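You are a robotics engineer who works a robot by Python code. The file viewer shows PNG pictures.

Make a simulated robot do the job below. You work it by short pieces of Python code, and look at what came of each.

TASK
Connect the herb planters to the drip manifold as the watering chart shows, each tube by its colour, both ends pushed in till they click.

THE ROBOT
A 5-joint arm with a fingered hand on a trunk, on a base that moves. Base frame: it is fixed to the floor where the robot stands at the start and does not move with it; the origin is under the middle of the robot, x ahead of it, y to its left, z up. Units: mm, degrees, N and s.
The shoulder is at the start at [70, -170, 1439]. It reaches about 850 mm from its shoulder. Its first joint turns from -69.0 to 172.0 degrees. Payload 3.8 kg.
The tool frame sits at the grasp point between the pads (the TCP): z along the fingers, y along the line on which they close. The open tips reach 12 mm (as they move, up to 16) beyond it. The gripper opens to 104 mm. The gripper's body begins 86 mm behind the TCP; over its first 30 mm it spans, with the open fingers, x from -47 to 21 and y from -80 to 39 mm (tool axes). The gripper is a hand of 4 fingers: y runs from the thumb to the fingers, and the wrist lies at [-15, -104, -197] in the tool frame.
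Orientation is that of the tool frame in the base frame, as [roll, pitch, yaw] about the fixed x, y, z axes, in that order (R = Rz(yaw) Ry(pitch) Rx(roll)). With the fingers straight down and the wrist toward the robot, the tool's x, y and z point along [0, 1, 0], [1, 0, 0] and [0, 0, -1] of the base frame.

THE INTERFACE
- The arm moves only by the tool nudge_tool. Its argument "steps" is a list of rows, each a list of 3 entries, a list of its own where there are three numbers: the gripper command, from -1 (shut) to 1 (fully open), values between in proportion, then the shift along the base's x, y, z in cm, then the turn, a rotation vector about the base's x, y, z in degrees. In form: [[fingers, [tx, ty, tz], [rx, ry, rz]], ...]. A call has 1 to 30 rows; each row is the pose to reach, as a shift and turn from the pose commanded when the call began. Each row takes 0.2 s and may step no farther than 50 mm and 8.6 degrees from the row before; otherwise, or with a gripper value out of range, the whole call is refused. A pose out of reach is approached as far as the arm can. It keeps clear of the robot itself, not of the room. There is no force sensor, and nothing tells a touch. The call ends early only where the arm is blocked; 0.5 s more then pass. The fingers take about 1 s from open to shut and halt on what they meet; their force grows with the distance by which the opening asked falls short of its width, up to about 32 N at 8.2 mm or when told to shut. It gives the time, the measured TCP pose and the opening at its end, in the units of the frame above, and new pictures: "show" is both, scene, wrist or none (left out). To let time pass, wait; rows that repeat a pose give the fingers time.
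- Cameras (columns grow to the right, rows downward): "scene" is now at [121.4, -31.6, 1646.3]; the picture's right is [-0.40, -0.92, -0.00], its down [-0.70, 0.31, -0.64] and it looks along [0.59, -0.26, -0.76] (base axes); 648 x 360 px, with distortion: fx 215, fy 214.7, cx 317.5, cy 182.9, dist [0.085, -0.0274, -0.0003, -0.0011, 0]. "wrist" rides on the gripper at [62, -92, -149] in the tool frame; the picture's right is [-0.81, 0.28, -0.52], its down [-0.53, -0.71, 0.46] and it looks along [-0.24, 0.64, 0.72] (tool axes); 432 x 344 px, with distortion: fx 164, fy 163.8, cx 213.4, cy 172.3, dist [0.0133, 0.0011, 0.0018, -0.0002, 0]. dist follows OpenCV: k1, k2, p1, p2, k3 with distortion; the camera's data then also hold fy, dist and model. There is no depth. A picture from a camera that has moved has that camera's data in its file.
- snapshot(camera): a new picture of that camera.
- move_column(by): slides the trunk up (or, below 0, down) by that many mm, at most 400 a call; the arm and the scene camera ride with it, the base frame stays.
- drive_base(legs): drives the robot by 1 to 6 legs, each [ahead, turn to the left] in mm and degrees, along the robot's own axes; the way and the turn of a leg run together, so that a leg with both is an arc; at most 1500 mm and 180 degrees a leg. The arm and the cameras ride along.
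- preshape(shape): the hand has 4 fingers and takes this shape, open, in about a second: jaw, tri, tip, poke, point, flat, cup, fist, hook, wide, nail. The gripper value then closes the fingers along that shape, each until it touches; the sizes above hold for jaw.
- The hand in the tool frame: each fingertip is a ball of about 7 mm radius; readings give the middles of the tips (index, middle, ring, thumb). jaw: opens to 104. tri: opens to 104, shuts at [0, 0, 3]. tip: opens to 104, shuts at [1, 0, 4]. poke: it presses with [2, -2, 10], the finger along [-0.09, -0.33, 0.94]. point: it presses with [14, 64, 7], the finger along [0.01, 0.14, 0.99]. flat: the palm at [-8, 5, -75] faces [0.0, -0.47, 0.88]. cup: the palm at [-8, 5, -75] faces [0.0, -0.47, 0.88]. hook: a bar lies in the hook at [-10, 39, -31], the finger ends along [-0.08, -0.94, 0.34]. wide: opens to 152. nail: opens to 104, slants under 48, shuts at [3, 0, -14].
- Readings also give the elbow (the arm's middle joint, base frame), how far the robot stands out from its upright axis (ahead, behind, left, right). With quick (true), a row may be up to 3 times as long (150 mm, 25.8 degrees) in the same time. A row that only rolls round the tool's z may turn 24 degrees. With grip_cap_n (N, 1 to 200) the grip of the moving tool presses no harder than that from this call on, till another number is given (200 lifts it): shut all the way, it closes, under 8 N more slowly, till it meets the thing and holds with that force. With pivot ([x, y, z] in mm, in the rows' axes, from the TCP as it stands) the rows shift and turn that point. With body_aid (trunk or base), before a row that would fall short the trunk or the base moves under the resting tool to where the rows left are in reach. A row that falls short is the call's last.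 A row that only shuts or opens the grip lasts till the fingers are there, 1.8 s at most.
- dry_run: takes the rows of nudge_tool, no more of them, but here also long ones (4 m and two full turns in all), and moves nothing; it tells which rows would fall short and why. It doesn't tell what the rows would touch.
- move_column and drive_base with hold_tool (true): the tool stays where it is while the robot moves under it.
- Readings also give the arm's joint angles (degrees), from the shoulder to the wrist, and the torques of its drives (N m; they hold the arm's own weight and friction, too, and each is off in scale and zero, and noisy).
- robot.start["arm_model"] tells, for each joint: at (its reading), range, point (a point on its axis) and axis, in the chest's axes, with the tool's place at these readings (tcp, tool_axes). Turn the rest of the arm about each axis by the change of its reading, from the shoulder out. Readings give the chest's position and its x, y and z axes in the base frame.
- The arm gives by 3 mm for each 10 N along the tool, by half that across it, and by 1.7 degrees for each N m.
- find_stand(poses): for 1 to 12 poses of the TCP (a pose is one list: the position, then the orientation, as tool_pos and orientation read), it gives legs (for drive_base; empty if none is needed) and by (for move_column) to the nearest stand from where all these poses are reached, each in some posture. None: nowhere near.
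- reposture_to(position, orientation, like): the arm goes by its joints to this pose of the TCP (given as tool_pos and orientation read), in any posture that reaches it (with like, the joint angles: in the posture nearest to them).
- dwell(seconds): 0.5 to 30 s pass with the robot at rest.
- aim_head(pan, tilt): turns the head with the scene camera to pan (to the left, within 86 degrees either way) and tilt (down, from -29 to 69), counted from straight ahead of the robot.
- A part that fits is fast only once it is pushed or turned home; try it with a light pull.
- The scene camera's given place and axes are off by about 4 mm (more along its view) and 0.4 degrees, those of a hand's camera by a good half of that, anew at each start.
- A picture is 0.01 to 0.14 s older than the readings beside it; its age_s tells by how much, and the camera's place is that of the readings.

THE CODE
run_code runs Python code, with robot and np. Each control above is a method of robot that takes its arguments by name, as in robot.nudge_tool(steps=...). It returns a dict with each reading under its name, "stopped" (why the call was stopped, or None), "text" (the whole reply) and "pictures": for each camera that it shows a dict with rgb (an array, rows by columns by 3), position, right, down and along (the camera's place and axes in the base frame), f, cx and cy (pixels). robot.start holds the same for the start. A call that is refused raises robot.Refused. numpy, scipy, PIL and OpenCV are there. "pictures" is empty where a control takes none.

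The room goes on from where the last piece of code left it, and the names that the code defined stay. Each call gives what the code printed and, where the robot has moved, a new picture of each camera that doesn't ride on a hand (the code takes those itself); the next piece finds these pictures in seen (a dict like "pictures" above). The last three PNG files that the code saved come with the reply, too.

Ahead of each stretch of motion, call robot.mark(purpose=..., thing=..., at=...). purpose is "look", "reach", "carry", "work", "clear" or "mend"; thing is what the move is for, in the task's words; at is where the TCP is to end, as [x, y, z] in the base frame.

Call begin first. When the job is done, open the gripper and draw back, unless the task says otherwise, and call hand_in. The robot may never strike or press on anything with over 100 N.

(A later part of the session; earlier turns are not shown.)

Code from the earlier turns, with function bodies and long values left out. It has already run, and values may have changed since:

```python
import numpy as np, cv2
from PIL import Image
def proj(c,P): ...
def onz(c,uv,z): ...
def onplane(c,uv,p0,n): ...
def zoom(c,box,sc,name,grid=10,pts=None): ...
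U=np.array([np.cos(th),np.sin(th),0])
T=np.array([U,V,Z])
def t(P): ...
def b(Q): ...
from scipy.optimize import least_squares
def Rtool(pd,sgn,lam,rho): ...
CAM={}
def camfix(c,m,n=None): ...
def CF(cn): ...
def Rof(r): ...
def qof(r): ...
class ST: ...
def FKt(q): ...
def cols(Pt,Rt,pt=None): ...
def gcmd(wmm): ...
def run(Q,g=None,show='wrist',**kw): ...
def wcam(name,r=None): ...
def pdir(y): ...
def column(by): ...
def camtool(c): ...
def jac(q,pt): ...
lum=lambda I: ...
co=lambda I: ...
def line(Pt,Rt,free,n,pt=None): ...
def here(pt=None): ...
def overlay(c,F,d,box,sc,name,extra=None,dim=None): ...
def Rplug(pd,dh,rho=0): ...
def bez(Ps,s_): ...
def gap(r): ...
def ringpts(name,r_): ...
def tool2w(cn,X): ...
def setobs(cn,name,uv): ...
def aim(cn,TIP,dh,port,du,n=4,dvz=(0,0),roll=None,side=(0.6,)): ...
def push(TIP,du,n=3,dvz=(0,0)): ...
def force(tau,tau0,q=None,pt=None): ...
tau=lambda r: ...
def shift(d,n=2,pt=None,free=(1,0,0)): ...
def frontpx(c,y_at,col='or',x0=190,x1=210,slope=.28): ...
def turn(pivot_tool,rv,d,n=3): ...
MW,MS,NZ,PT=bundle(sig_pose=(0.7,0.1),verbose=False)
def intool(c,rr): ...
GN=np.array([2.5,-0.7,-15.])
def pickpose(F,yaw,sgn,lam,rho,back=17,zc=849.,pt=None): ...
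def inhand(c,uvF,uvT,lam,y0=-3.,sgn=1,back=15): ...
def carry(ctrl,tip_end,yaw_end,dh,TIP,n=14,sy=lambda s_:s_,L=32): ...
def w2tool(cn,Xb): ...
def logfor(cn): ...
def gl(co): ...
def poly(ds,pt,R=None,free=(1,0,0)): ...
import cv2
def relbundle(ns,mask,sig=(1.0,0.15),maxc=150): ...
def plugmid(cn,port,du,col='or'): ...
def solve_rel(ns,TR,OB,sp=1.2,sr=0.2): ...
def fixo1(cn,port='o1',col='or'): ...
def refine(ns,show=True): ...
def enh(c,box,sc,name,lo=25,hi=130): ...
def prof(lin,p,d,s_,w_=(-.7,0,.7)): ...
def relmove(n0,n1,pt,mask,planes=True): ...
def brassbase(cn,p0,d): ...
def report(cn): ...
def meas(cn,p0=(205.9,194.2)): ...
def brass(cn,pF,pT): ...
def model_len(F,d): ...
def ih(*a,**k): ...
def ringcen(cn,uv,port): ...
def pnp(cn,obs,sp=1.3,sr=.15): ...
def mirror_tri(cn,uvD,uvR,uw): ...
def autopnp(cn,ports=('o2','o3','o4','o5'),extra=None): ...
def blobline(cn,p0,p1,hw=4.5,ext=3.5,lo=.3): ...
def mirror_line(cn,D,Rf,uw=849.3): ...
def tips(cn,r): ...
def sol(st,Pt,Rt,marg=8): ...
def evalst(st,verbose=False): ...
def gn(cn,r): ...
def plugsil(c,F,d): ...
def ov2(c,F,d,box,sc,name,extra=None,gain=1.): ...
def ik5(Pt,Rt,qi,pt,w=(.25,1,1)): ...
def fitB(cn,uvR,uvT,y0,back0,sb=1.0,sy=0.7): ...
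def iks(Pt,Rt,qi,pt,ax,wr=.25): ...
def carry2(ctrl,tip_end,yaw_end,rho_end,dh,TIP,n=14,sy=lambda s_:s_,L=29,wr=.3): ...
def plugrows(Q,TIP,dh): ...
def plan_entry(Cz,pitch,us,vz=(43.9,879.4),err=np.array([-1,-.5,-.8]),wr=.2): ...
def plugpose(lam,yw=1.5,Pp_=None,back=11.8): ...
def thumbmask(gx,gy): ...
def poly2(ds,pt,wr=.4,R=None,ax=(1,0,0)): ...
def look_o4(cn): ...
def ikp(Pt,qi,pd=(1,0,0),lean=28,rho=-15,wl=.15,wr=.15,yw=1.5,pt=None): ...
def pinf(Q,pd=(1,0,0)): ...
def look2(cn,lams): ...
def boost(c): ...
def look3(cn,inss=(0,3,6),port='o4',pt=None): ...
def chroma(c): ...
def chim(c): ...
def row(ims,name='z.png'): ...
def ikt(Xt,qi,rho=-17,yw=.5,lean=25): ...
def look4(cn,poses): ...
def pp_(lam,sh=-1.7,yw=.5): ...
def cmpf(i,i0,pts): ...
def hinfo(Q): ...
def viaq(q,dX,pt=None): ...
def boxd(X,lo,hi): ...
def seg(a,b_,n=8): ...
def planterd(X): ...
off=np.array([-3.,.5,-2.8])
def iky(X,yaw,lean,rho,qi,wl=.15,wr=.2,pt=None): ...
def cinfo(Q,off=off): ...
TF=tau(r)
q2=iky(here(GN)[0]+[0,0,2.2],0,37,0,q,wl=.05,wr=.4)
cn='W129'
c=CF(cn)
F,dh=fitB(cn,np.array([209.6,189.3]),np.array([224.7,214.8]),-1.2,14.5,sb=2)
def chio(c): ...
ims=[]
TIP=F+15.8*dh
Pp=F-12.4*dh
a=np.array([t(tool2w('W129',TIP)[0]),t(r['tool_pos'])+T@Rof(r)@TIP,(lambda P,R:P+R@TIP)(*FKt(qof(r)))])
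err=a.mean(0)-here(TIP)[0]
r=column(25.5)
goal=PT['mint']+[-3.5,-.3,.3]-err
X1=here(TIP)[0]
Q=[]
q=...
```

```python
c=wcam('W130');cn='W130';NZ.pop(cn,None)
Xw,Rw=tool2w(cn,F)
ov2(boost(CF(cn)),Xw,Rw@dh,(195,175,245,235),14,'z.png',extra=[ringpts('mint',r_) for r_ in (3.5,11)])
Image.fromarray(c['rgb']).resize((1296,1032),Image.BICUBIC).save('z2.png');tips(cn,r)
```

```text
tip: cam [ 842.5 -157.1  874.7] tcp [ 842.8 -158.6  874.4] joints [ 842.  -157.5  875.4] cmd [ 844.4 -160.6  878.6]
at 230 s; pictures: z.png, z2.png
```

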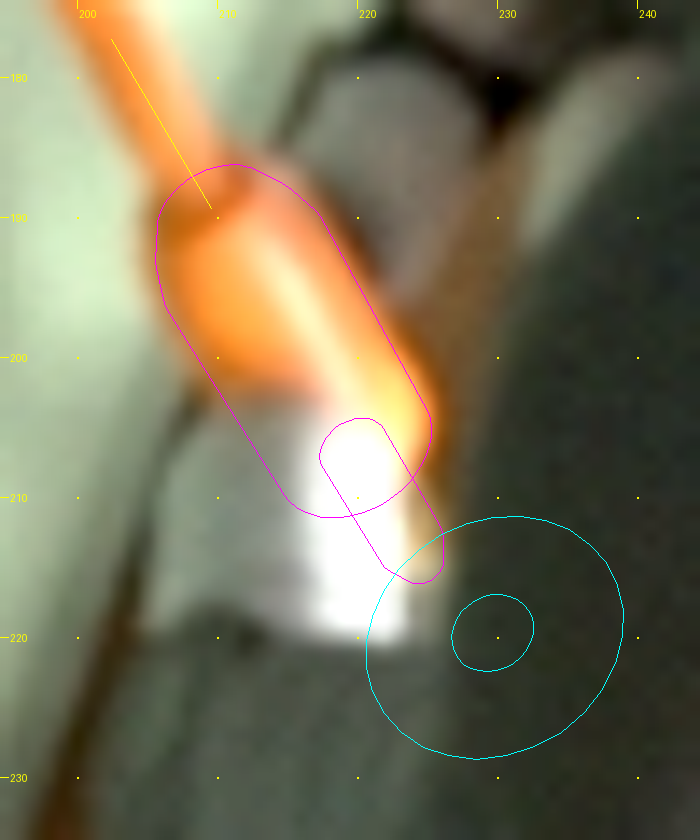

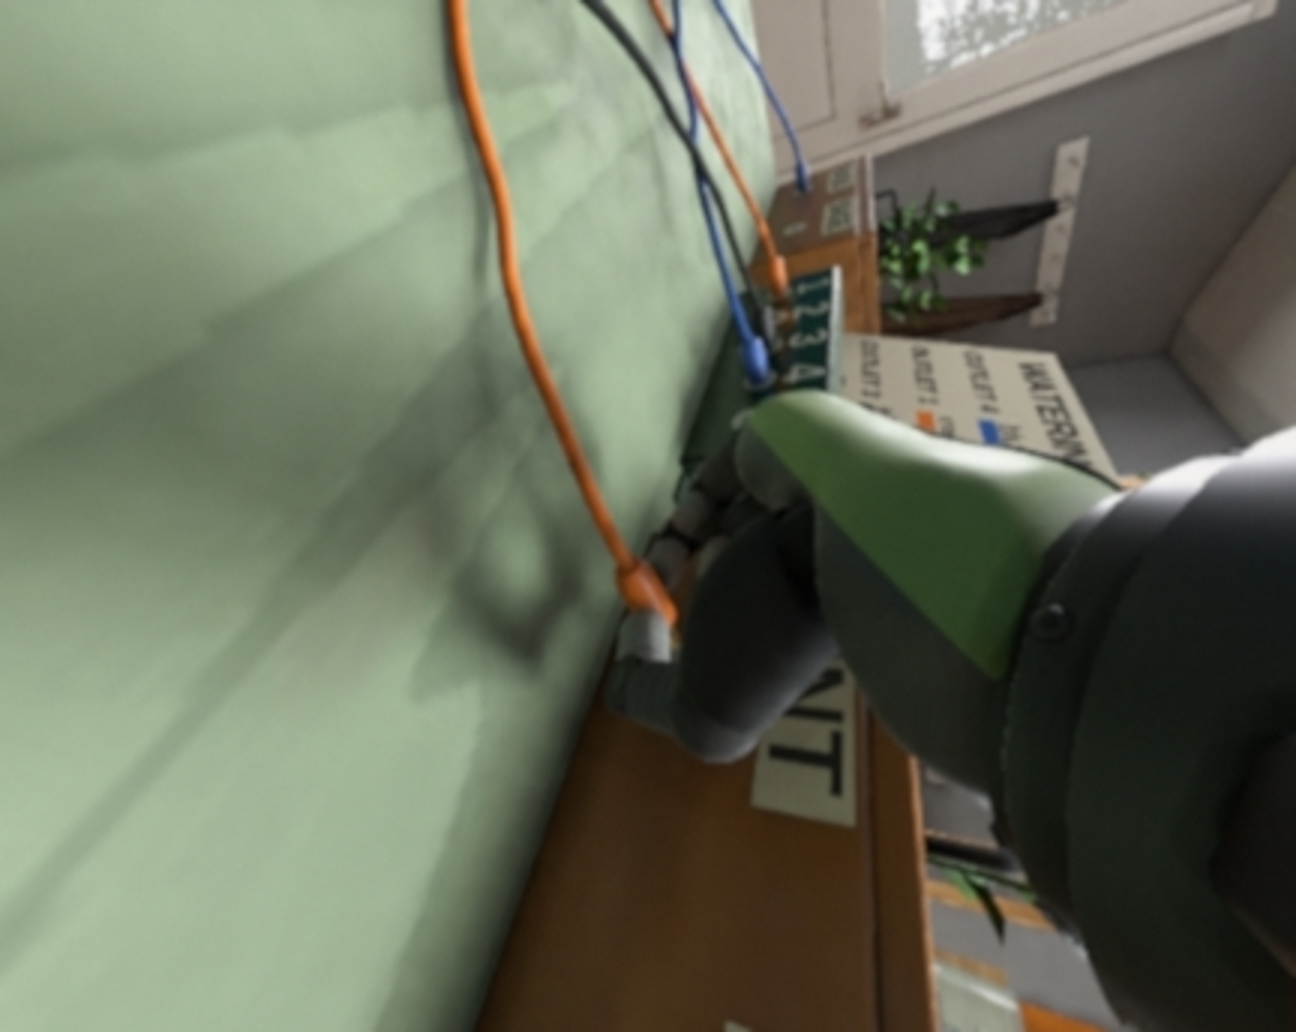

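```python
def corner(c,uv,win=3):
    g=cv2.cvtColor(c['rgb'],cv2.COLOR_RGB2GRAY).astype(np.float32);p=np.array([[uv]],np.float32)
    cv2.cornerSubPix(g,p,(win,win),(-1,-1),(cv2.TERM_CRITERIA_EPS+cv2.TERM_CRITERIA_COUNT,50,.001));return p[0,0].astype(float)
def edgeline(c,p0,p1,half=2.5,n=12,ch=2):
    """subpixel straight edge between p0 and p1 (undistorted enough over a short run)"""
    from scipy.ndimage import map_coordinates
    g=c['rgb'][...,ch].astype(float);p0=np.array(p0,float);p1=np.array(p1,float);d=(p1-p0)/np.linalg.norm(p1-p0);nn=np.array([-d[1],d[0]]);pts=[]
    for s_ in np.linspace(.15,.85,n):
        m=p0+(p1-p0)*s_;ts=np.linspace(-half,half,41);v=map_coordinates(g,[(m[1]+ts*nn[1]),(m[0]+ts*nn[0])],order=1)
        lo,hi=v[:3].mean(),v[-3:].mean();fr=np.clip((v-lo)/(hi-lo),0,1).mean();pts.append(m+nn*(half-2*half*fr))
    return np.array(pts)
def onwall(c,pts,u=850.8): return np.array([t(onplane(c,p,b([u,0,0]),U)) for p in pts])
# oregano label in W121 / W119
for cn,cs_ in (('W121',[(71.5,87.5),(211,136),(200.5,160),(80,124.5)]),('W119',[(84.5,159),(176.7,180.3),(170.3,192.3),(87,175.5)])):
    c=CF(cn);o=[]
    for i in range(4):
        W_=onwall(c,edgeline(c,cs_[i],cs_[(i+1)%4],half=2.2));o.append(W_[:,2].mean() if i%2==0 else W_[:,1].mean())
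    print(cn,'top,right,bottom,left',np.round(o,1),'centre',round((o[1]+o[3])/2,1))
c=CF('W119');print('mint right',onwall(c,edgeline(c,(19,141.5),(29.5,162.5),half=2.2))[:,1].mean().round(1),'bottom',onwall(c,edgeline(c,(29.5,162.5),(1,156.5),half=2.2))[:,2].mean().round(1))
c=CF('W130');print('W130 right',onwall(c,edgeline(c,(250.7,268.5),(284.5,275)))[:,1].round(1),'bottom',onwall(c,edgeline(c,(250.7,268.5),(253,252)))[:,2].round(1),'top',onwall(c,edgeline(c,(284.5,275),(285,235)))[:,2].round(1))
zoom(CF('W130'),(240,215,300,285),12,'z.png',grid=5)
```

```text
W121 top,right,bottom,left [ 933.7 -341.5  904.6 -249.4] centre -295.4
W119 top,right,bottom,left [ 932.7 -341.8  902.7 -249.4] centre -295.6
mint right -203.1 bottom 903.6
W130 right [-203.7 -203.7 -203.6 -203.7 -203.7 -203.7 -203.7 -203.7 -203.6 -203.6
 -203.6 -203.5] bottom [908.4 908.4 908.3 908.3 908.3 908.3 908.3 908.3 908.4 908.4 908.4 908.4] top [936.8 936.8 936.7 936.7 936.7 936.6 936.6 936.6 936.6 936.6 936.6 936.5]
at 230 s; pictures: z.png
```

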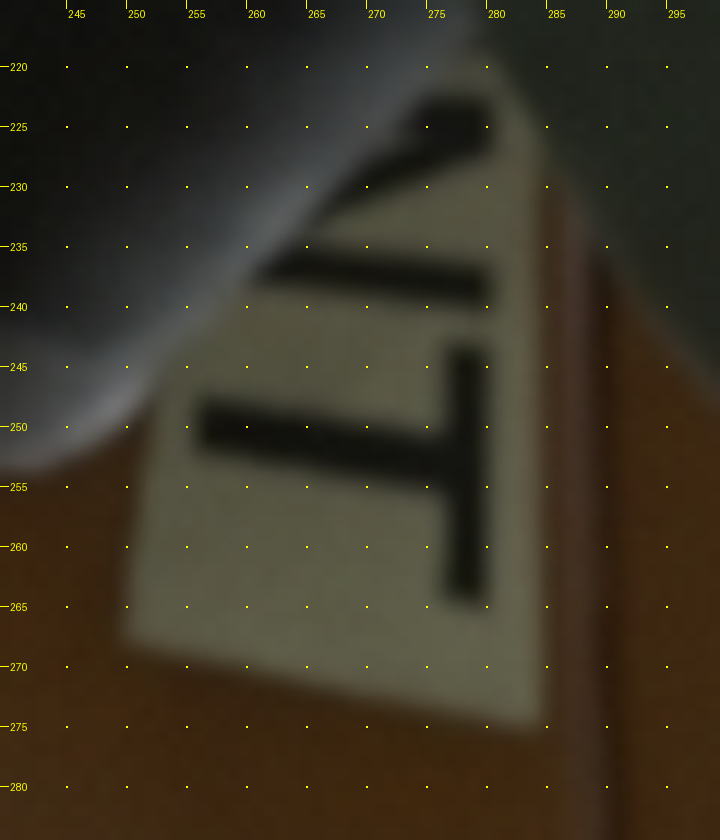

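```python
LAB=dict(u=848.3,zb=907.6,zt=936.2,hw=45.2)
def labpnp(cn,port='mint'):
    NZ.pop(cn,None);v=PT[port][1]-LAB['hw'];u=LAB['u']
    for it in range(3):
        c=CF(cn);pb,pt_,pb2,pt2=proj(c,np.array([b([u,v,LAB['zb']]),b([u,v,LAB['zt']]),b([u,v+13,LAB['zb']]),b([u,v+28,LAB['zt']])]))
        E=[edgeline(c,pb,pt_),edgeline(c,pb,pb2),edgeline(c,pt_,pt2,half=2)]
        c1=camfix(CAM[cn],MW)
        def f(x):
            cc=camfix(c1,x);W_=[onwall(cc,e[::3],u) for e in E]
            return np.r_[(W_[0][:,1].mean()-v)/.4,(W_[1][:,2].mean()-LAB['zb'])/.5,(W_[2][:,2].mean()-LAB['zt'])/.6,x/[1.3,1.3,1.3,.15,.15,.15]]
        so=least_squares(f,np.zeros(6));NZ[cn]=so.x
    print(cn,so.x.round(2),so.fun[:3].round(1))
def look5(cn,poses,port,cc=boost,box=(198,180,236,226),sc=13):
    labpnp(cn,port);r=ST.r;ims=[]
    for F_,d_ in poses:
        tp=F_+15.8*d_;a=np.array([t(tool2w(cn,tp)[0]),t(r['tool_pos'])+T@Rof(r)@tp,(lambda P,R:P+R@tp)(*FKt(qof(r)))])
        Xw,Rw=tool2w(cn,F_);print('tip',a.round(1).tolist(),'fused',(a[0]*.5+a[1]*.25+a[2]*.25).round(1),'dir',(T@Rw@d_).round(2),'cmd',here(tp)[0].round(1))
        ov2(cc(CF(cn)),Xw,Rw@d_,box,sc,'z.png',extra=[ringpts(port,r_) for r_ in (3.5,11)],gain=1.);ims.append(Image.open('z.png').copy())
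    zoom(CF(cn),box,sc,'z.png');ims.append(Image.open('z.png').copy());row(ims)
look5('W130',[(F,dh)],'mint')
X1=here(TIP)[0];goal=X1+[3.1,-2.0,5.3];q=ST.q;Q=[]
for s_ in (.4,.8,1):
    q=ikp(X1+(goal-X1)*s_,q,lean=36,rho=0,wl=.05,wr=.3,yw=-1*s_,pt=TIP);Q.append(q)
plugrows(Q,TIP,dh);cinfo(Q)
r=run(Q,grip_cap_n=14);c=wcam('W131',r);look5('W131',[(F,dh)],'mint');print(gap(r))
```

```text
W130 [-0.81 -0.14  0.14  0.01 -0.03  0.01] [ 0.   0.4 -0.2]
tip [[842.2, -157.1, 873.9], [842.8, -158.6, 874.4], [842.0, -157.5, 875.4]] fused [ 842.3 -157.6  874.4] dir [ 1.   -0.05  0.05] cmd [ 844.4 -160.6  878.6]
[ 846. -161.  881.] yaw -2.0 pitch 3.2 rho 0 cam [ 690. -253.  954.] q [-45.  73.  67.  35.  12.]
[ 847. -162.  883.] yaw -1.6 pitch 3.2 rho 0 cam [ 692. -255.  956.] q [-45.  73.  66.  36.  12.]
[ 847. -163.  884.] yaw -1.4 pitch 3.2 rho 0 cam [ 693. -256.  957.] q [-45.  74.  66.  36.  12.]
[ 814. -160.  878.] yaw 0 lean 36 rho 0 clear idx/kn/palm 27 16 36 cam [ 687. -253.  951.] q [-45.  73.  67.  35.  12.]
[ 815. -161.  881.] yaw 1 lean 36 rho 0 clear idx/kn/palm 26 15 35 cam [ 689. -255.  953.] q [-45.  73.  66.  36.  12.]
[ 816. -161.  882.] yaw 1 lean 36 rho 0 clear idx/kn/palm 26 14 34 cam [ 690. -255.  954.] q [-45.  74.  66.  36.  12.]
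t 231.3 stop None | tcp [ 827.7 -157.5  870.7] err [-2.3  3.3 -3.1] rot err [-0.32  0.43 -0.13] | w 8.0 tips [4.3, 10.1, -13.0] [2.2, -13.9, -14.5]
   q [-45.1  73.6  67.5  34.8  12.1] dq [-0.41  0.04  1.24 -1.53  0.05] tau [ 1.260e+00  1.206e+01 -5.000e-02  2.400e-01  1.000e-02]
W131 [-0.57 -0.38 -0.15  0.01 -0.02  0.01] [-0.   0.9 -0.9]
tip [[846.1, -158.5, 879.0], [845.2, -159.3, 880.7], [845.0, -159.4, 880.9]] fused [ 845.6 -158.9  879.9] dir [ 1.   -0.03  0.05] cmd [ 847.5 -162.6  883.9]
24.0
at 231 s; pictures: scene, z.png
```

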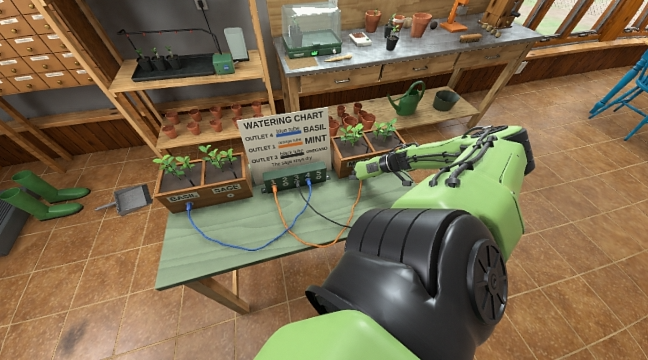

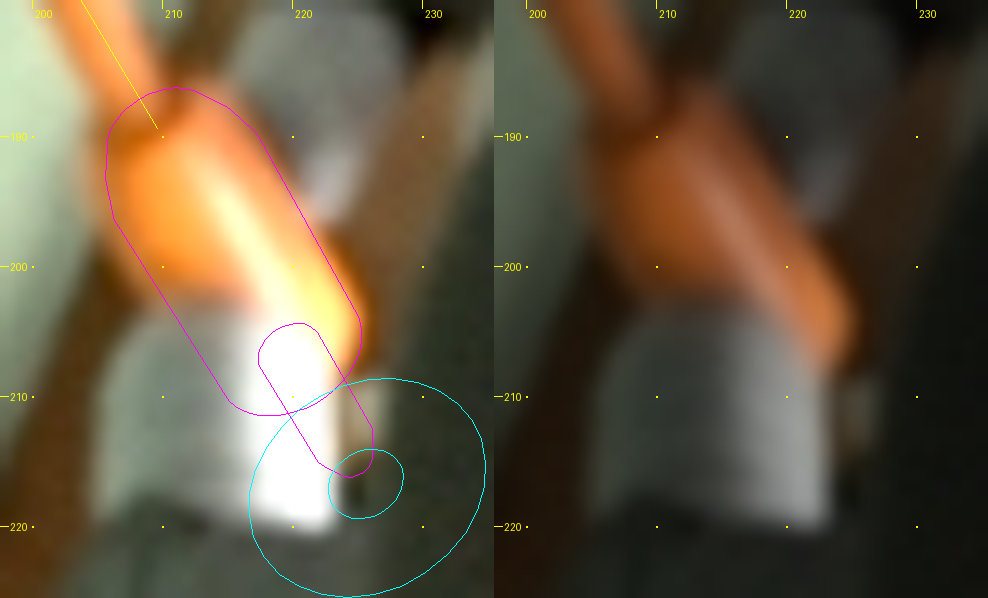

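```python
robot.mark(purpose='work',thing='orange plug into the mint inlet',at=b([839,-159,871]).round().tolist())
TF=tau(r);X1=here(TIP)[0];q=ST.q;Q=[]
for d in ((2,-.5,.3),(4.1,-.6,.4),(6.2,-.6,.4)):
    q=ikp(X1+d,q,lean=38,rho=0,wl=.05,wr=.3,yw=-1,pt=TIP);Q.append(q)
plugrows(Q,TIP,dh)
r=run(Q);c=wcam('W132',r);force(tau(r),TF);look5('W132',[(F,dh)],'mint');print(gap(r),(tau(r)-TF).round(2))
```

```text
[ 849. -163.  884.] yaw -1.4 pitch 4.1 rho 0 cam [ 694. -256.  955.] q [-44.  73.  66.  36.  11.]
[ 852. -163.  884.] yaw -1.4 pitch 5.2 rho 0 cam [ 694. -257.  952.] q [-43.  72.  66.  36.  10.]
[ 854. -163.  884.] yaw -1.4 pitch 6.3 rho 0 cam [ 695. -257.  949.] q [-43.  72.  65.  36.   9.]
t 232.4 stop None | tcp [ 834.4 -158.6  870.9] err [-2.3  2.8 -2.4] rot err [-0.6   0.25 -0.  ] | w 7.9 tips [4.3, 10.1, -13.0] [2.2, -13.9, -14.5]
   q [-43.   71.7  66.7  34.5   8.7] dq [-0.44 -0.02  1.42 -1.73 -0.14] tau [ 1.91 12.3  -0.36  0.32 -0.05]
F on hand [ 0.6  0.6 -2.4] +- [1.3 0.9 1.7] resid [ 0.36 -0.35 -0.13  0.01 -0.01]
W132 [-0.46  0.19  0.13 -0.   -0.02  0.01] [ 0.  -0.1  0.3]
tip [[851.8, -159.2, 880.2], [851.4, -160.3, 881.9], [851.0, -159.3, 880.9]] fused [ 851.5 -159.5  880.8] dir [ 0.99 -0.02  0.1 ] cmd [ 853.7 -163.2  884.3]
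24.0 [ 0.65  0.24 -0.31  0.08 -0.06]
at 232 s; pictures: scene, z.png
```

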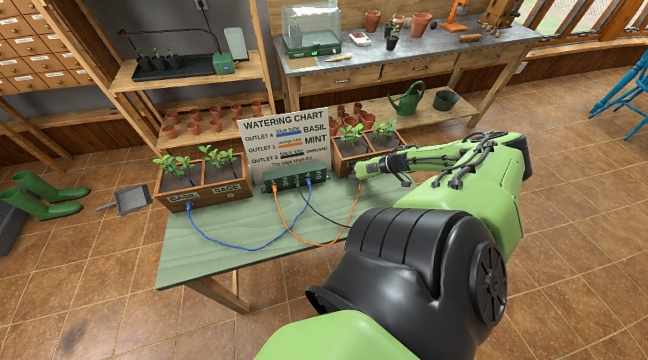

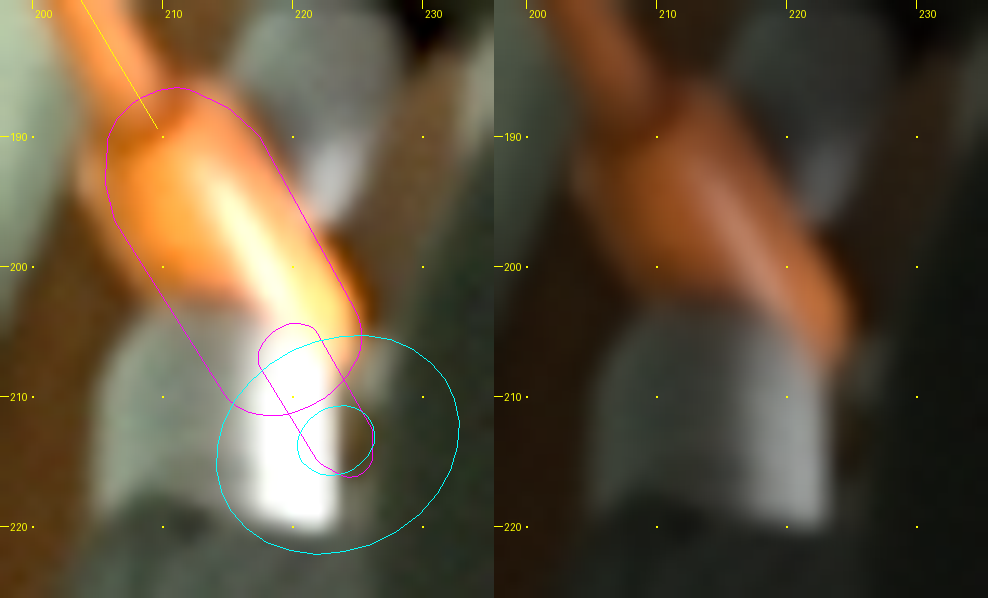

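```python
X0=here(Pp)[0];q=ST.q;Q=[]
for d in ((1.8,-.4,1.),(4,-.8,1.7),(6.5,-1.1,2.),(8.7,-1.3,2.2)):
    q=ikp(X0+d,q,lean=42,rho=0,wl=.05,wr=.3,yw=-1);Q.append(q)
pinf(Q)
r=run(Q,grip_cap_n=18);c=wcam('W133',r);force(tau(r),TF,pt=Pp);look5('W133',[(F,dh)],'mint');print(gap(r),(tau(r)-TF).round(2));gn('W133',r)
```

```text
[ 827.5 -162.9  882.2] skew -1.0 lean 39.8 rho -0.0 mid [ 809. -165.  925.] ring [ 815. -165.  941.] cam [ 697. -257.  949.] q [-42.3  71.6  65.   36.4   8.6]
[ 829.7 -163.3  882.9] skew -1.0 lean 40.4 rho -0.0 mid [ 810. -165.  925.] ring [ 816. -166.  942.] cam [ 698. -257.  949.] q [-41.8  71.4  64.7  36.5   8.1]
[ 832.2 -163.6  883.2] skew -1.0 lean 41.3 rho -0.0 mid [ 812. -166.  925.] ring [ 818. -166.  942.] cam [ 700. -258.  947.] q [-41.1  70.9  64.3  36.6   7.2]
[ 834.4 -163.8  883.4] skew -1.0 lean 42.2 rho 0.0 mid [ 814. -166.  925.] ring [ 819. -166.  942.] cam [ 701. -258.  945.] q [-40.5  70.5  63.9  36.7   6.4]
t 233.7 stop None | tcp [ 841.5 -159.8  872.5] err [-4.3  2.9 -3.5] rot err [-0.52  0.26 -0.17] | w 7.3 tips [4.9, 11.7, -12.6] [3.1, -12.3, -14.9]
   q [-41.   70.2  65.1  35.1   6.1] dq [-0.51 -0.29  1.2  -1.56 -0.29] tau [ 2.38 14.13 -0.71  0.08 -0.05]
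F on hand [-1.5  1.4 -4. ] +- [1.1 0.9 1.6] resid [-0.03  0.26  0.05 -0.01  0.05]
W133 [ 0.31 -0.42  0.04  0.01  0.01 -0.01] [-0.1  0.1 -0.2]
tip [[860.2, -160.3, 883.2], [858.0, -161.5, 884.2], [857.9, -162.4, 882.7]] fused [ 859.1 -161.2  883.3] dir [ 0.99 -0.02  0.15] cmd [ 862.2 -164.5  887.8]
24.0 [ 1.12  2.07 -0.66 -0.16 -0.06]
GN tcp/cam/joints [[829.7, -160.6, 882.0], [831.9, -159.4, 881.0], [829.6, -161.4, 880.5]] mean [ 830.4 -160.5  881.2] cmd [ 833.9 -163.6  885.4]
at 234 s; pictures: scene, z.png
```

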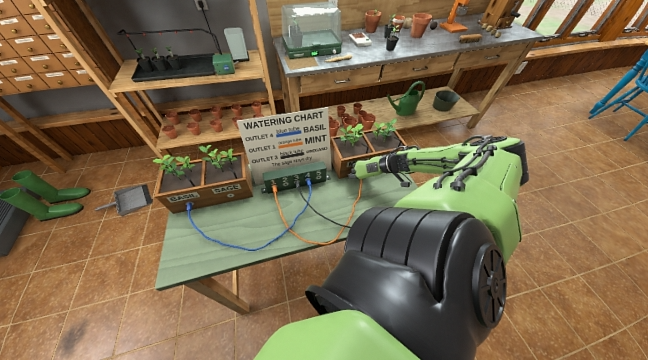

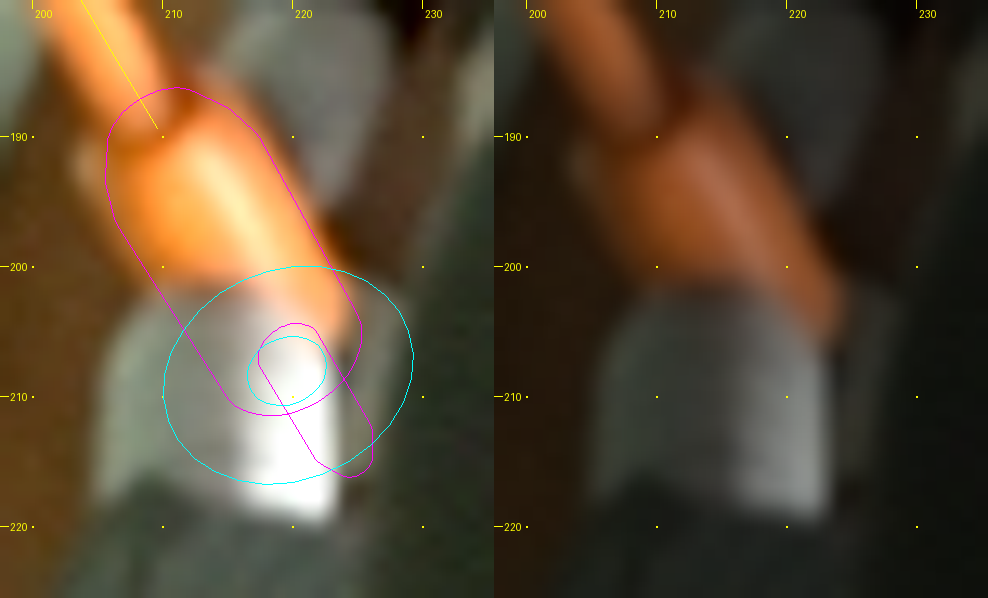

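```python
robot.mark(purpose='reach',thing='shoulder of the orange plug',at=b([826,-159,869]).round().tolist())
X0=here(Pp)[0];q=ikp(X0+[-1.5,.8,-.3],ST.q,lean=41,rho=0,wl=.05,wr=.3,yw=-.5);Q=[q,q];G=[-1,gcmd(21)]
P,R=FKt(q);Xg=P+R@GN;goal=np.array([815.0,-159.3,880.0])-np.array([-2.2,2.6,-2.8]);print(Xg,goal)
for s_,sz in ((.3,.2),(.7,.7),(1,1)):
    q=ikp(Xg+(goal-Xg)*[s_,sz,sz],q,lean=37,rho=0,wl=.05,wr=.3,yw=0,pt=GN);Q.append(q);G.append(gcmd(21))
pinf(Q)
r=run(Q,g=G,grip_cap_n=22);c=wcam('W134',r)
def look6(cn,port,inss,box=(198,180,238,228),sc=12):
    labpnp(cn,port);gn(cn,ST.r);ims=[];c2=boost(CF(cn))
    for ins in inss:
        ov2(c2,b(PT[port]+[ins-15.8,0,0]),T.T@np.array([1.,0,0]),box,sc,'z.png',extra=[ringpts(port,r_) for r_ in (3.5,11)],gain=1.);ims.append(Image.open('z.png').copy())
    row(ims)
look6('W134','mint',(6,9,12))
```

```text
[ 832.43832606 -162.79033664  885.14279778] [ 817.2 -161.9  882.8]
[ 832.9 -163.   883.1] skew -0.5 lean 41.1 rho 0.0 mid [ 813. -165.  925.] ring [ 819. -165.  942.] cam [ 700. -256.  947.] q [-41.1  71.   64.6  36.    7.8]
[ 832.9 -163.   883.1] skew -0.5 lean 41.1 rho 0.0 mid [ 813. -165.  925.] ring [ 819. -165.  942.] cam [ 700. -256.  947.] q [-41.1  71.   64.6  36.    7.8]
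[ 828.2 -162.8  882.6] skew 0.0 lean 38.8 rho 0.0 mid [ 810. -164.  926.] ring [ 817. -165.  942.] cam [ 697. -255.  952.] q [-42.6  72.2  65.5  35.4  10.3]
[ 822.  -162.4  881.4] skew -0.0 lean 36.8 rho -0.0 mid [ 805. -164.  925.] ring [ 812. -165.  941.] cam [ 693. -254.  955.] q [-44.1  73.1  66.2  35.4  12.1]
[ 817.4 -162.1  880.7] skew -0.0 lean 35.3 rho -0.0 mid [ 802. -164.  925.] ring [ 809. -164.  941.] cam [ 691. -254.  958.] q [-45.2  73.8  66.7  35.5  13.5]
t 236.7 stop None | tcp [ 826.7 -159.8  869.9] err [-1.2  1.4 -2.1] rot err [-0.59  0.22 -0.41] | w 20.7 tips [3.9, 17.8, -12.6] [3.6, -17.6, -15.2]
   q [-45.5  73.8  67.8  33.9  13.4] dq [-0.33 -0.02  1.05 -1.62 -0.13] tau [ 1.82 12.65 -0.34  0.41  0.09]
W134 [-0.62 -0.25 -0.16  0.01 -0.02  0.01] [ 0.   0.8 -0.8]
GN tcp/cam/joints [[816.0, -160.3, 880.7], [816.4, -159.2, 879.2], [815.5, -160.1, 879.9]] mean [ 816.  -159.9  879.9] cmd [ 817.2 -161.9  882.8]
at 237 s; pictures: scene, z.png
```

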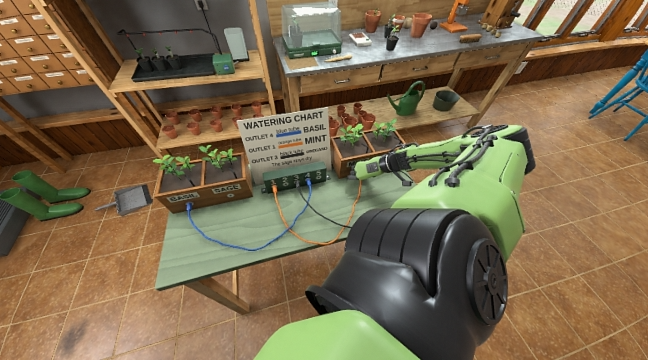

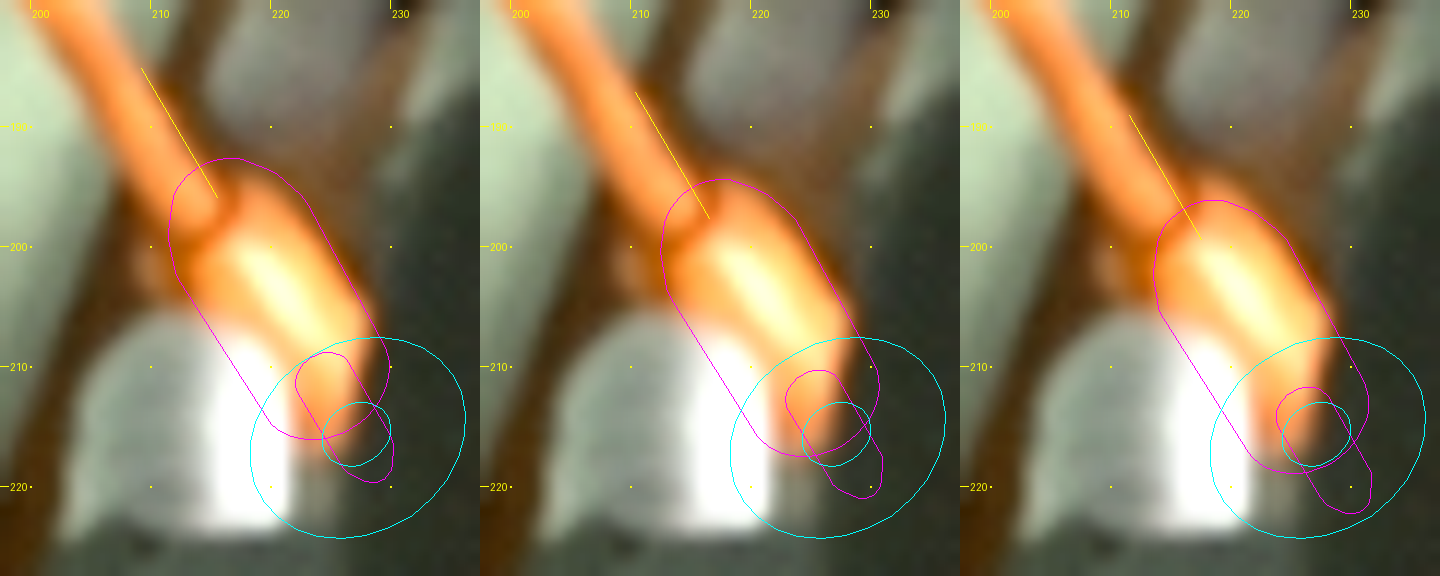

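```python
robot.mark(purpose='work',thing='click the orange plug into the mint inlet',at=b([834,-159,869]).round().tolist())
TF=np.array([1.7,12.3,-.3,.32,0.]);X0=here(GN)[0]+[-.8,.3,-.5];q=ikp(X0,ST.q,lean=36,rho=0,wl=.05,wr=.3,yw=0,pt=GN)
r=run([q,q],g=[gcmd(21),-1],grip_cap_n=22);print('gap',gap(r));assert 16<gap(r)<24
q=ST.q;Q=[]
for s_ in (.12,.3,.5,.7,.88,1):
    q=ikp(X0+np.array([15,-1.,1.8])*s_,q,lean=40,rho=0,wl=.05,wr=.3,yw=-2.5*s_,pt=GN);Q.append(q)
pinf(Q[-1:])
r=run(Q,grip_cap_n=32);c=wcam('W135',r);print('gap',gap(r));force(tau(r),TF,pt=GN);look6('W135','mint',(9,12,15.8))
```

```text
t 238.3 stop None | tcp [ 824.3 -159.7  869.3] err [-2.8  1.2 -2.2] rot err [-0.58  0.1  -0.31] | w 7.0 tips [3.4, 9.7, -12.3] [3.4, -12.8, -14.6]
   q [-45.5  73.6  68.1  33.7  13.3] dq [-0.23 -0.22  1.22 -1.73 -0.28] tau [ 1.78 12.28 -0.57 -0.03 -0.05]
gap 22.5
[ 831.9 -162.8  882.1] skew -2.5 lean 43.5 rho 0.0 mid [ 810. -165.  923.] ring [ 816. -166.  940.] cam [ 700. -260.  941.] q [-40.2  69.7  63.4  37.9   4. ]
t 240.0 stop None | tcp [ 833.6 -161.1  866.1] err [-9.9  0.3 -8.8] rot err [-0.39  0.07 -0.7 ] | w 0.0 tips [4.4, 2.9, -16.0] [5.0, -6.5, -18.6]
   q [-40.5  68.3  64.7  35.9   2.8] dq [-0.35 -1.43  1.26 -2.05 -1.22] tau [13.03 25.97 -2.33 -0.85 -0.71]
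gap 9.4
F on hand [-21.8   1.6 -16.9] +- [1.1 0.9 1.5] resid [-0.25  0.65  0.16 -0.02  0.09]
W135 [-1.21 -0.71  0.31  0.03 -0.04  0.02] [-0.1  0.9 -0.6]
GN tcp/cam/joints [[821.5, -162.1, 875.3], [822.5, -160.8, 873.5], [822.5, -161.3, 872.9]] mean [ 822.2 -161.4  873.9] cmd [ 831.4 -162.6  884.1]
at 240 s; pictures: scene, z.png
```

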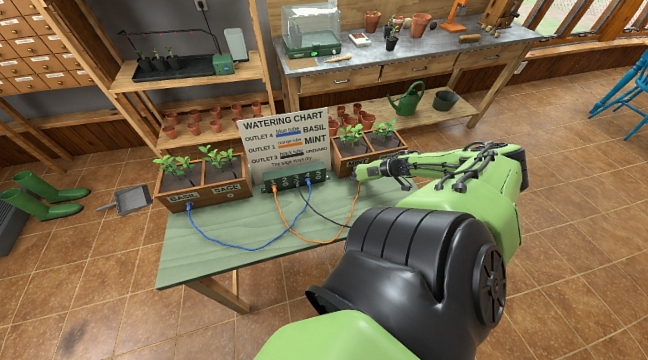

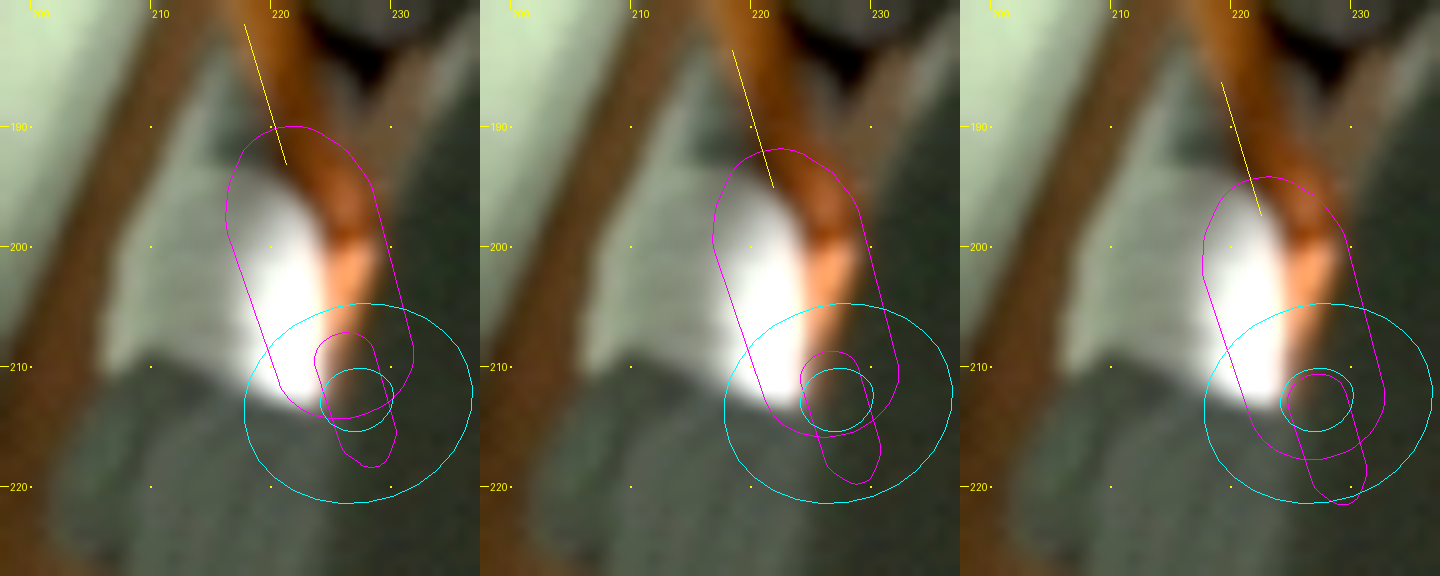

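```python
robot.mark(purpose='clear',thing='orange plug in the mint inlet',at=b([829,-160,866]).round().tolist())
X0=here(GN)[0];q=ST.q;Q=[];G=[]
for d,yw,g in (((-4,.5,-3),-1.5,-1),((-8.5,1,-6),-.5,-1),((-8.5,1,-6),-.5,gcmd(26))):
    q=ikp(X0+d,q,lean=40,rho=0,wl=.04,wr=.3,yw=yw,pt=GN);Q.append(q);G.append(g)
pinf(Q)
r=run(Q,g=G);c=wcam('W136',r);print('gap',gap(r));force(tau(r),TF,pt=GN);look6('W136','mint',(9,12,15.8))
zoom(boost(CF('W136')),(195,175,245,230),15,'z2.png',grid=5)
```

```text
[ 827.9 -162.3  879.1] skew -1.5 lean 41.8 rho 0.0 mid [ 807. -165.  921.] ring [ 813. -165.  938.] cam [ 696. -258.  941.] q [-41.1  70.1  64.5  36.7   5.8]
[ 823.3 -161.8  876. ] skew -0.5 lean 40.1 rho 0.0 mid [ 804. -164.  919.] ring [ 810. -164.  935.] cam [ 691. -255.  943.] q [-42.1  70.5  65.5  35.4   7.7]
[ 823.3 -161.8  876. ] skew -0.5 lean 40.1 rho 0.0 mid [ 804. -164.  919.] ring [ 810. -164.  935.] cam [ 691. -255.  943.] q [-42.1  70.5  65.5  35.4   7.7]
t 241.7 stop None | tcp [ 833.5 -158.9  864.8] err [-1.   1.9 -3.4] rot err [-0.69  0.2  -0.28] | w 26.6 tips [1.6, 20.8, -14.2] [3.1, -21.1, -15.2]
   q [-42.4  70.5  66.4  34.    7.7] dq [-0.35 -0.02  0.9  -1.43  0.02] tau [ 0.6  13.15 -0.11  0.34  0.06]
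gap 41.900000000000006
F on hand [ 1.   0.7 -1.2] +- [1.1 0.9 1.6] resid [-0.83  0.84  0.37 -0.02  0.05]
W136 [-0.73  0.16 -0.08 -0.01 -0.02  0.02] [ 0.1  0.4 -0.3]
GN tcp/cam/joints [[821.9, -159.5, 874.7], [822.1, -159.8, 874.4], [821.2, -160.5, 875.4]] mean [ 821.7 -159.9  874.8] cmd [ 822.9 -161.6  878.1]
at 242 s; pictures: scene, z.png, z2.png
```

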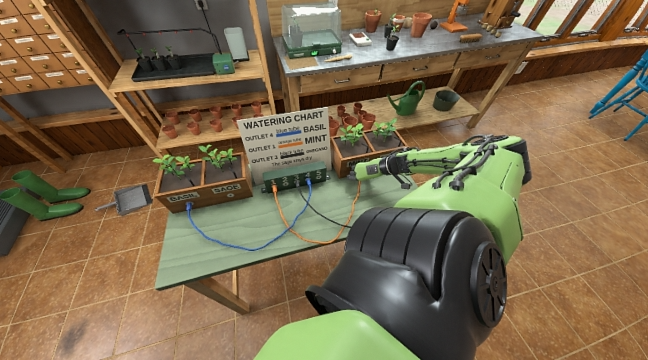

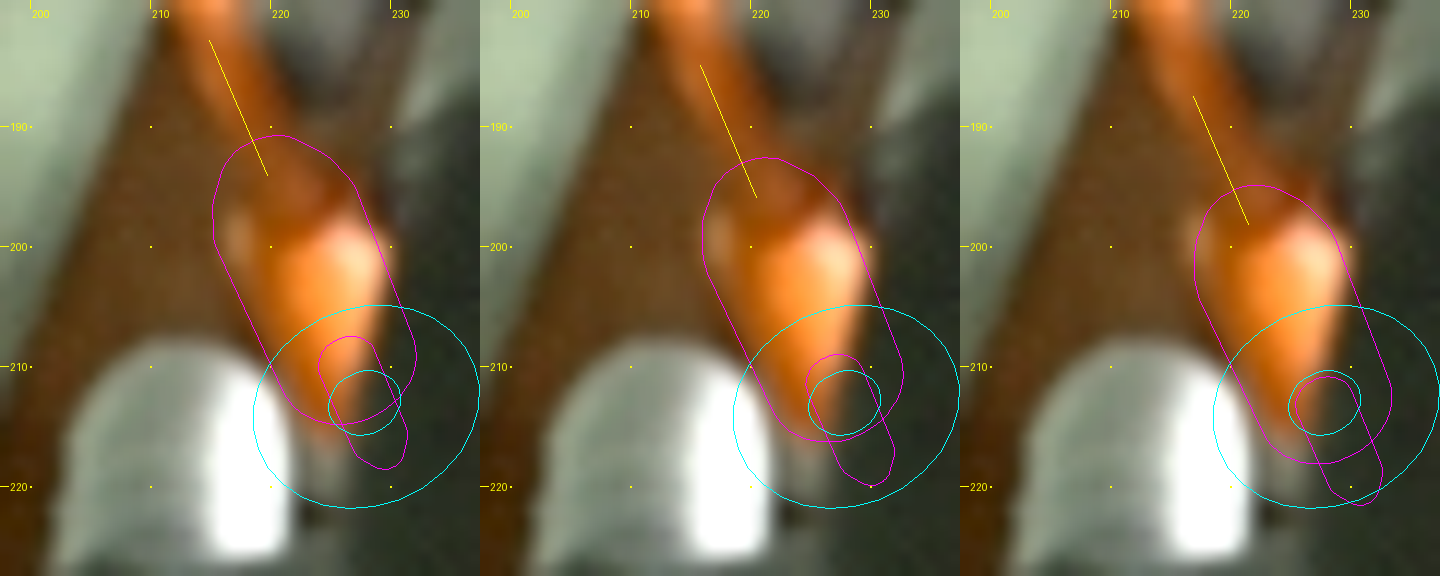

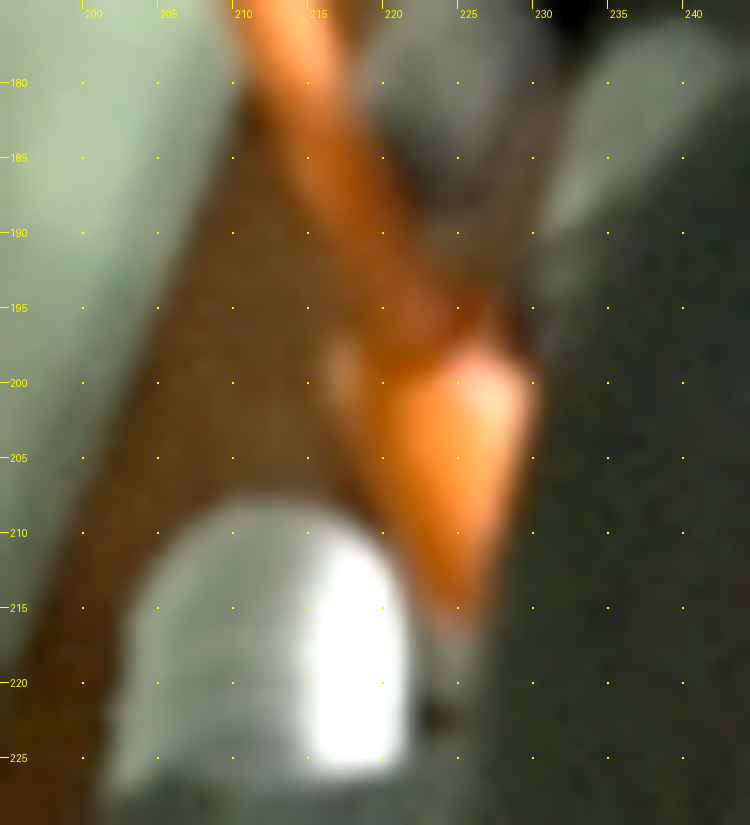

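```python
c=CF('W119')
for z in (845,838,830): print(z,t(onz(c,np.array([178.3,330]),z)).round(1))
print('px/mm',np.linalg.norm(proj(c,b([712,-388,836]))[0]-proj(c,b([712,-389,836]))[0]),proj(c,np.array([b([712,-388,z]) for z in(838,830,810,794)])).round(1))
XB=np.array([712,-389,824.])
for lam in (-20,-30,-40,-50):
  for yw_ in (-100,-90,-80):
    print(lam,yw_,[(rho,[(float(z_),q_.round(0).tolist()) for z_,q_ in cols(XB-off,Rtool(pdir(yw_),-1,lam,rho),GN)]) for rho in (0,-15,15)])
s=robot.snapshot(camera='scene')['pictures']['scene'];CAM['S136']=s;zoom(s,(250,130,430,260),7,'z.png',grid=20)
```

```text
845 [ 710.2 -386.7  845. ]
838 [ 709.4 -389.   838. ]
830 [ 708.4 -391.6  830. ]
px/mm 0.8160275912121825 [[177.7 327. ]
 [175.7 326.2]
 [171.2 324.4]
 [168.  323.2]]
-20 -100 [(0, [(1296.1, [-42.0, 61.0, 25.0, 48.0, 108.0])]), (-15, []), (15, [(1242.8, [-60.0, 72.0, 33.0, 51.0, 127.0])])]
-20 -90 [(0, [(1256.3, [-45.0, 64.0, 22.0, 59.0, 105.0])]), (-15, []), (15, [(1212.7, [-62.0, 74.0, 29.0, 60.0, 120.0])])]
-20 -80 [(0, [(1209.3, [-48.0, 68.0, 18.0, 70.0, 102.0])]), (-15, []), (15, [(1177.1, [-63.0, 77.0, 23.0, 71.0, 114.0])])]
-30 -100 [(0, [(1246.2, [-39.0, 62.0, 14.0, 65.0, 115.0])]), (-15, [(1249.7, [159.0, 123.0, 7.0, -77.0, -80.0])]), (15, [(1201.7, [-55.0, 71.0, 22.0, 66.0, 131.0])])]
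-30 -90 [(0, [(1187.6, [-43.0, 67.0, 10.0, 77.0, 113.0])]), (-15, [(1188.5, [153.0, 118.0, 6.0, -87.0, -79.0])]), (15, [(1146.7, [-57.0, 75.0, 15.0, 80.0, 127.0])])]
-30 -80 [(0, []), (-15, [(1108.2, [149.0, 111.0, 9.0, -100.0, -77.0])]), (15, [(1019.5, [122.0, 98.0, 5.0, -105.0, -54.0])])]
-40 -100 [(0, []), (-15, [(1183.6, [160.0, 119.0, 14.0, -91.0, -71.0])]), (15, [(1137.4, [-49.0, 72.0, 8.0, 84.0, 138.0])])]
-40 -90 [(0, [(1087.3, [141.0, 108.0, 6.0, -99.0, -56.0])]), (-15, [(1100.5, [155.0, 112.0, 15.0, -103.0, -67.0])]), (15, [])]
-40 -80 [(0, []), (-15, []), (15, [])]
-50 -100 [(0, [(1102.5, [150.0, 112.0, 11.0, -99.0, -48.0])]), (-15, [(1099.2, [163.0, 113.0, 23.0, -106.0, -60.0])]), (15, [(1051.1, [138.0, 106.0, 8.0, -103.0, -33.0])])]
-50 -90 [(0, []), (-15, []), (15, [])]
-50 -80 [(0, []), (-15, []), (15, [])]
at 242 s; pictures: z.png
```

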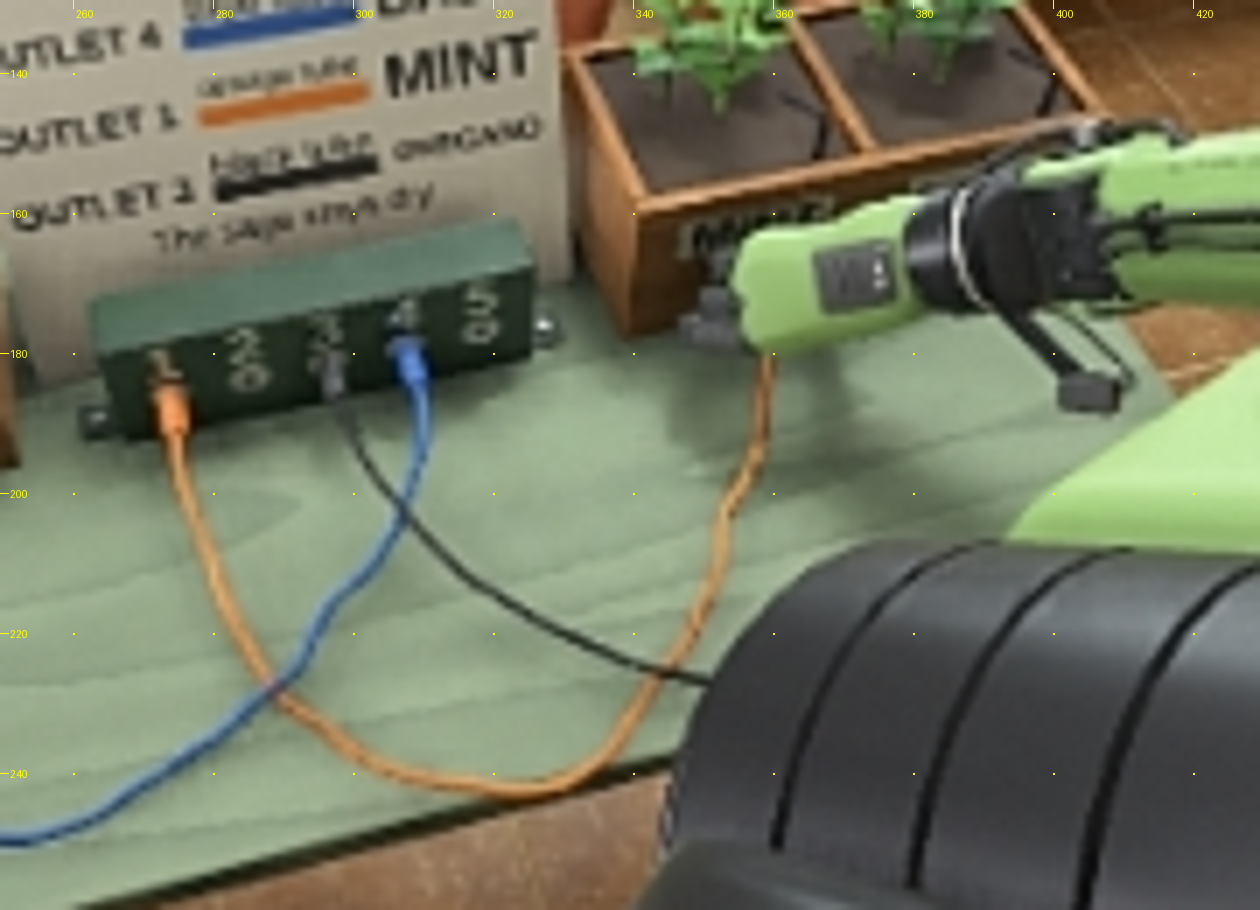

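```python
robot.mark(purpose='clear',thing='orange plug in the mint inlet',at=b([833,-159,915]).round().tolist())
r=column(50);c=wcam('W137');cn='W137';NZ.pop(cn,None)
p=proj(CF(cn),b(PT['mint']))[0];print(p)
box=(int(p[0])-30,int(p[1])-30,int(p[0])+15,int(p[1])+18);ims=[]
for ins in (12,15.8):
    ov2(boost(CF(cn)),b(PT['mint']+[ins-15.8,0,0]),T.T@np.array([1.,0,0]),box,11,'z.png',extra=[ringpts('mint',11)]);ims.append(Image.open('z.png').copy())
zoom(boost(CF(cn)),box,11,'z.png');ims.append(Image.open('z.png').copy());row(ims)
```

```text
t 242.9 stop None | tcp [ 832.5 -158.7  916. ] err [-1.9  2.1 -2.2] rot err [-0.61  0.21 -0.41] | w 26.3 tips [1.6, 20.8, -14.2] [3.1, -21.1, -15.2]
   q [-42.4  70.4  66.7  33.6   7.6] dq [-0.35 -0.12  1.2  -1.83 -0.08] tau [ 1.67 13.12 -0.28  0.41  0.04]
   chest [245.1, 46.3, 1383.7] [ 245.2   48.2 1382.8]
[188.85266136 208.64761289]
at 243 s; pictures: scene, z.png
```

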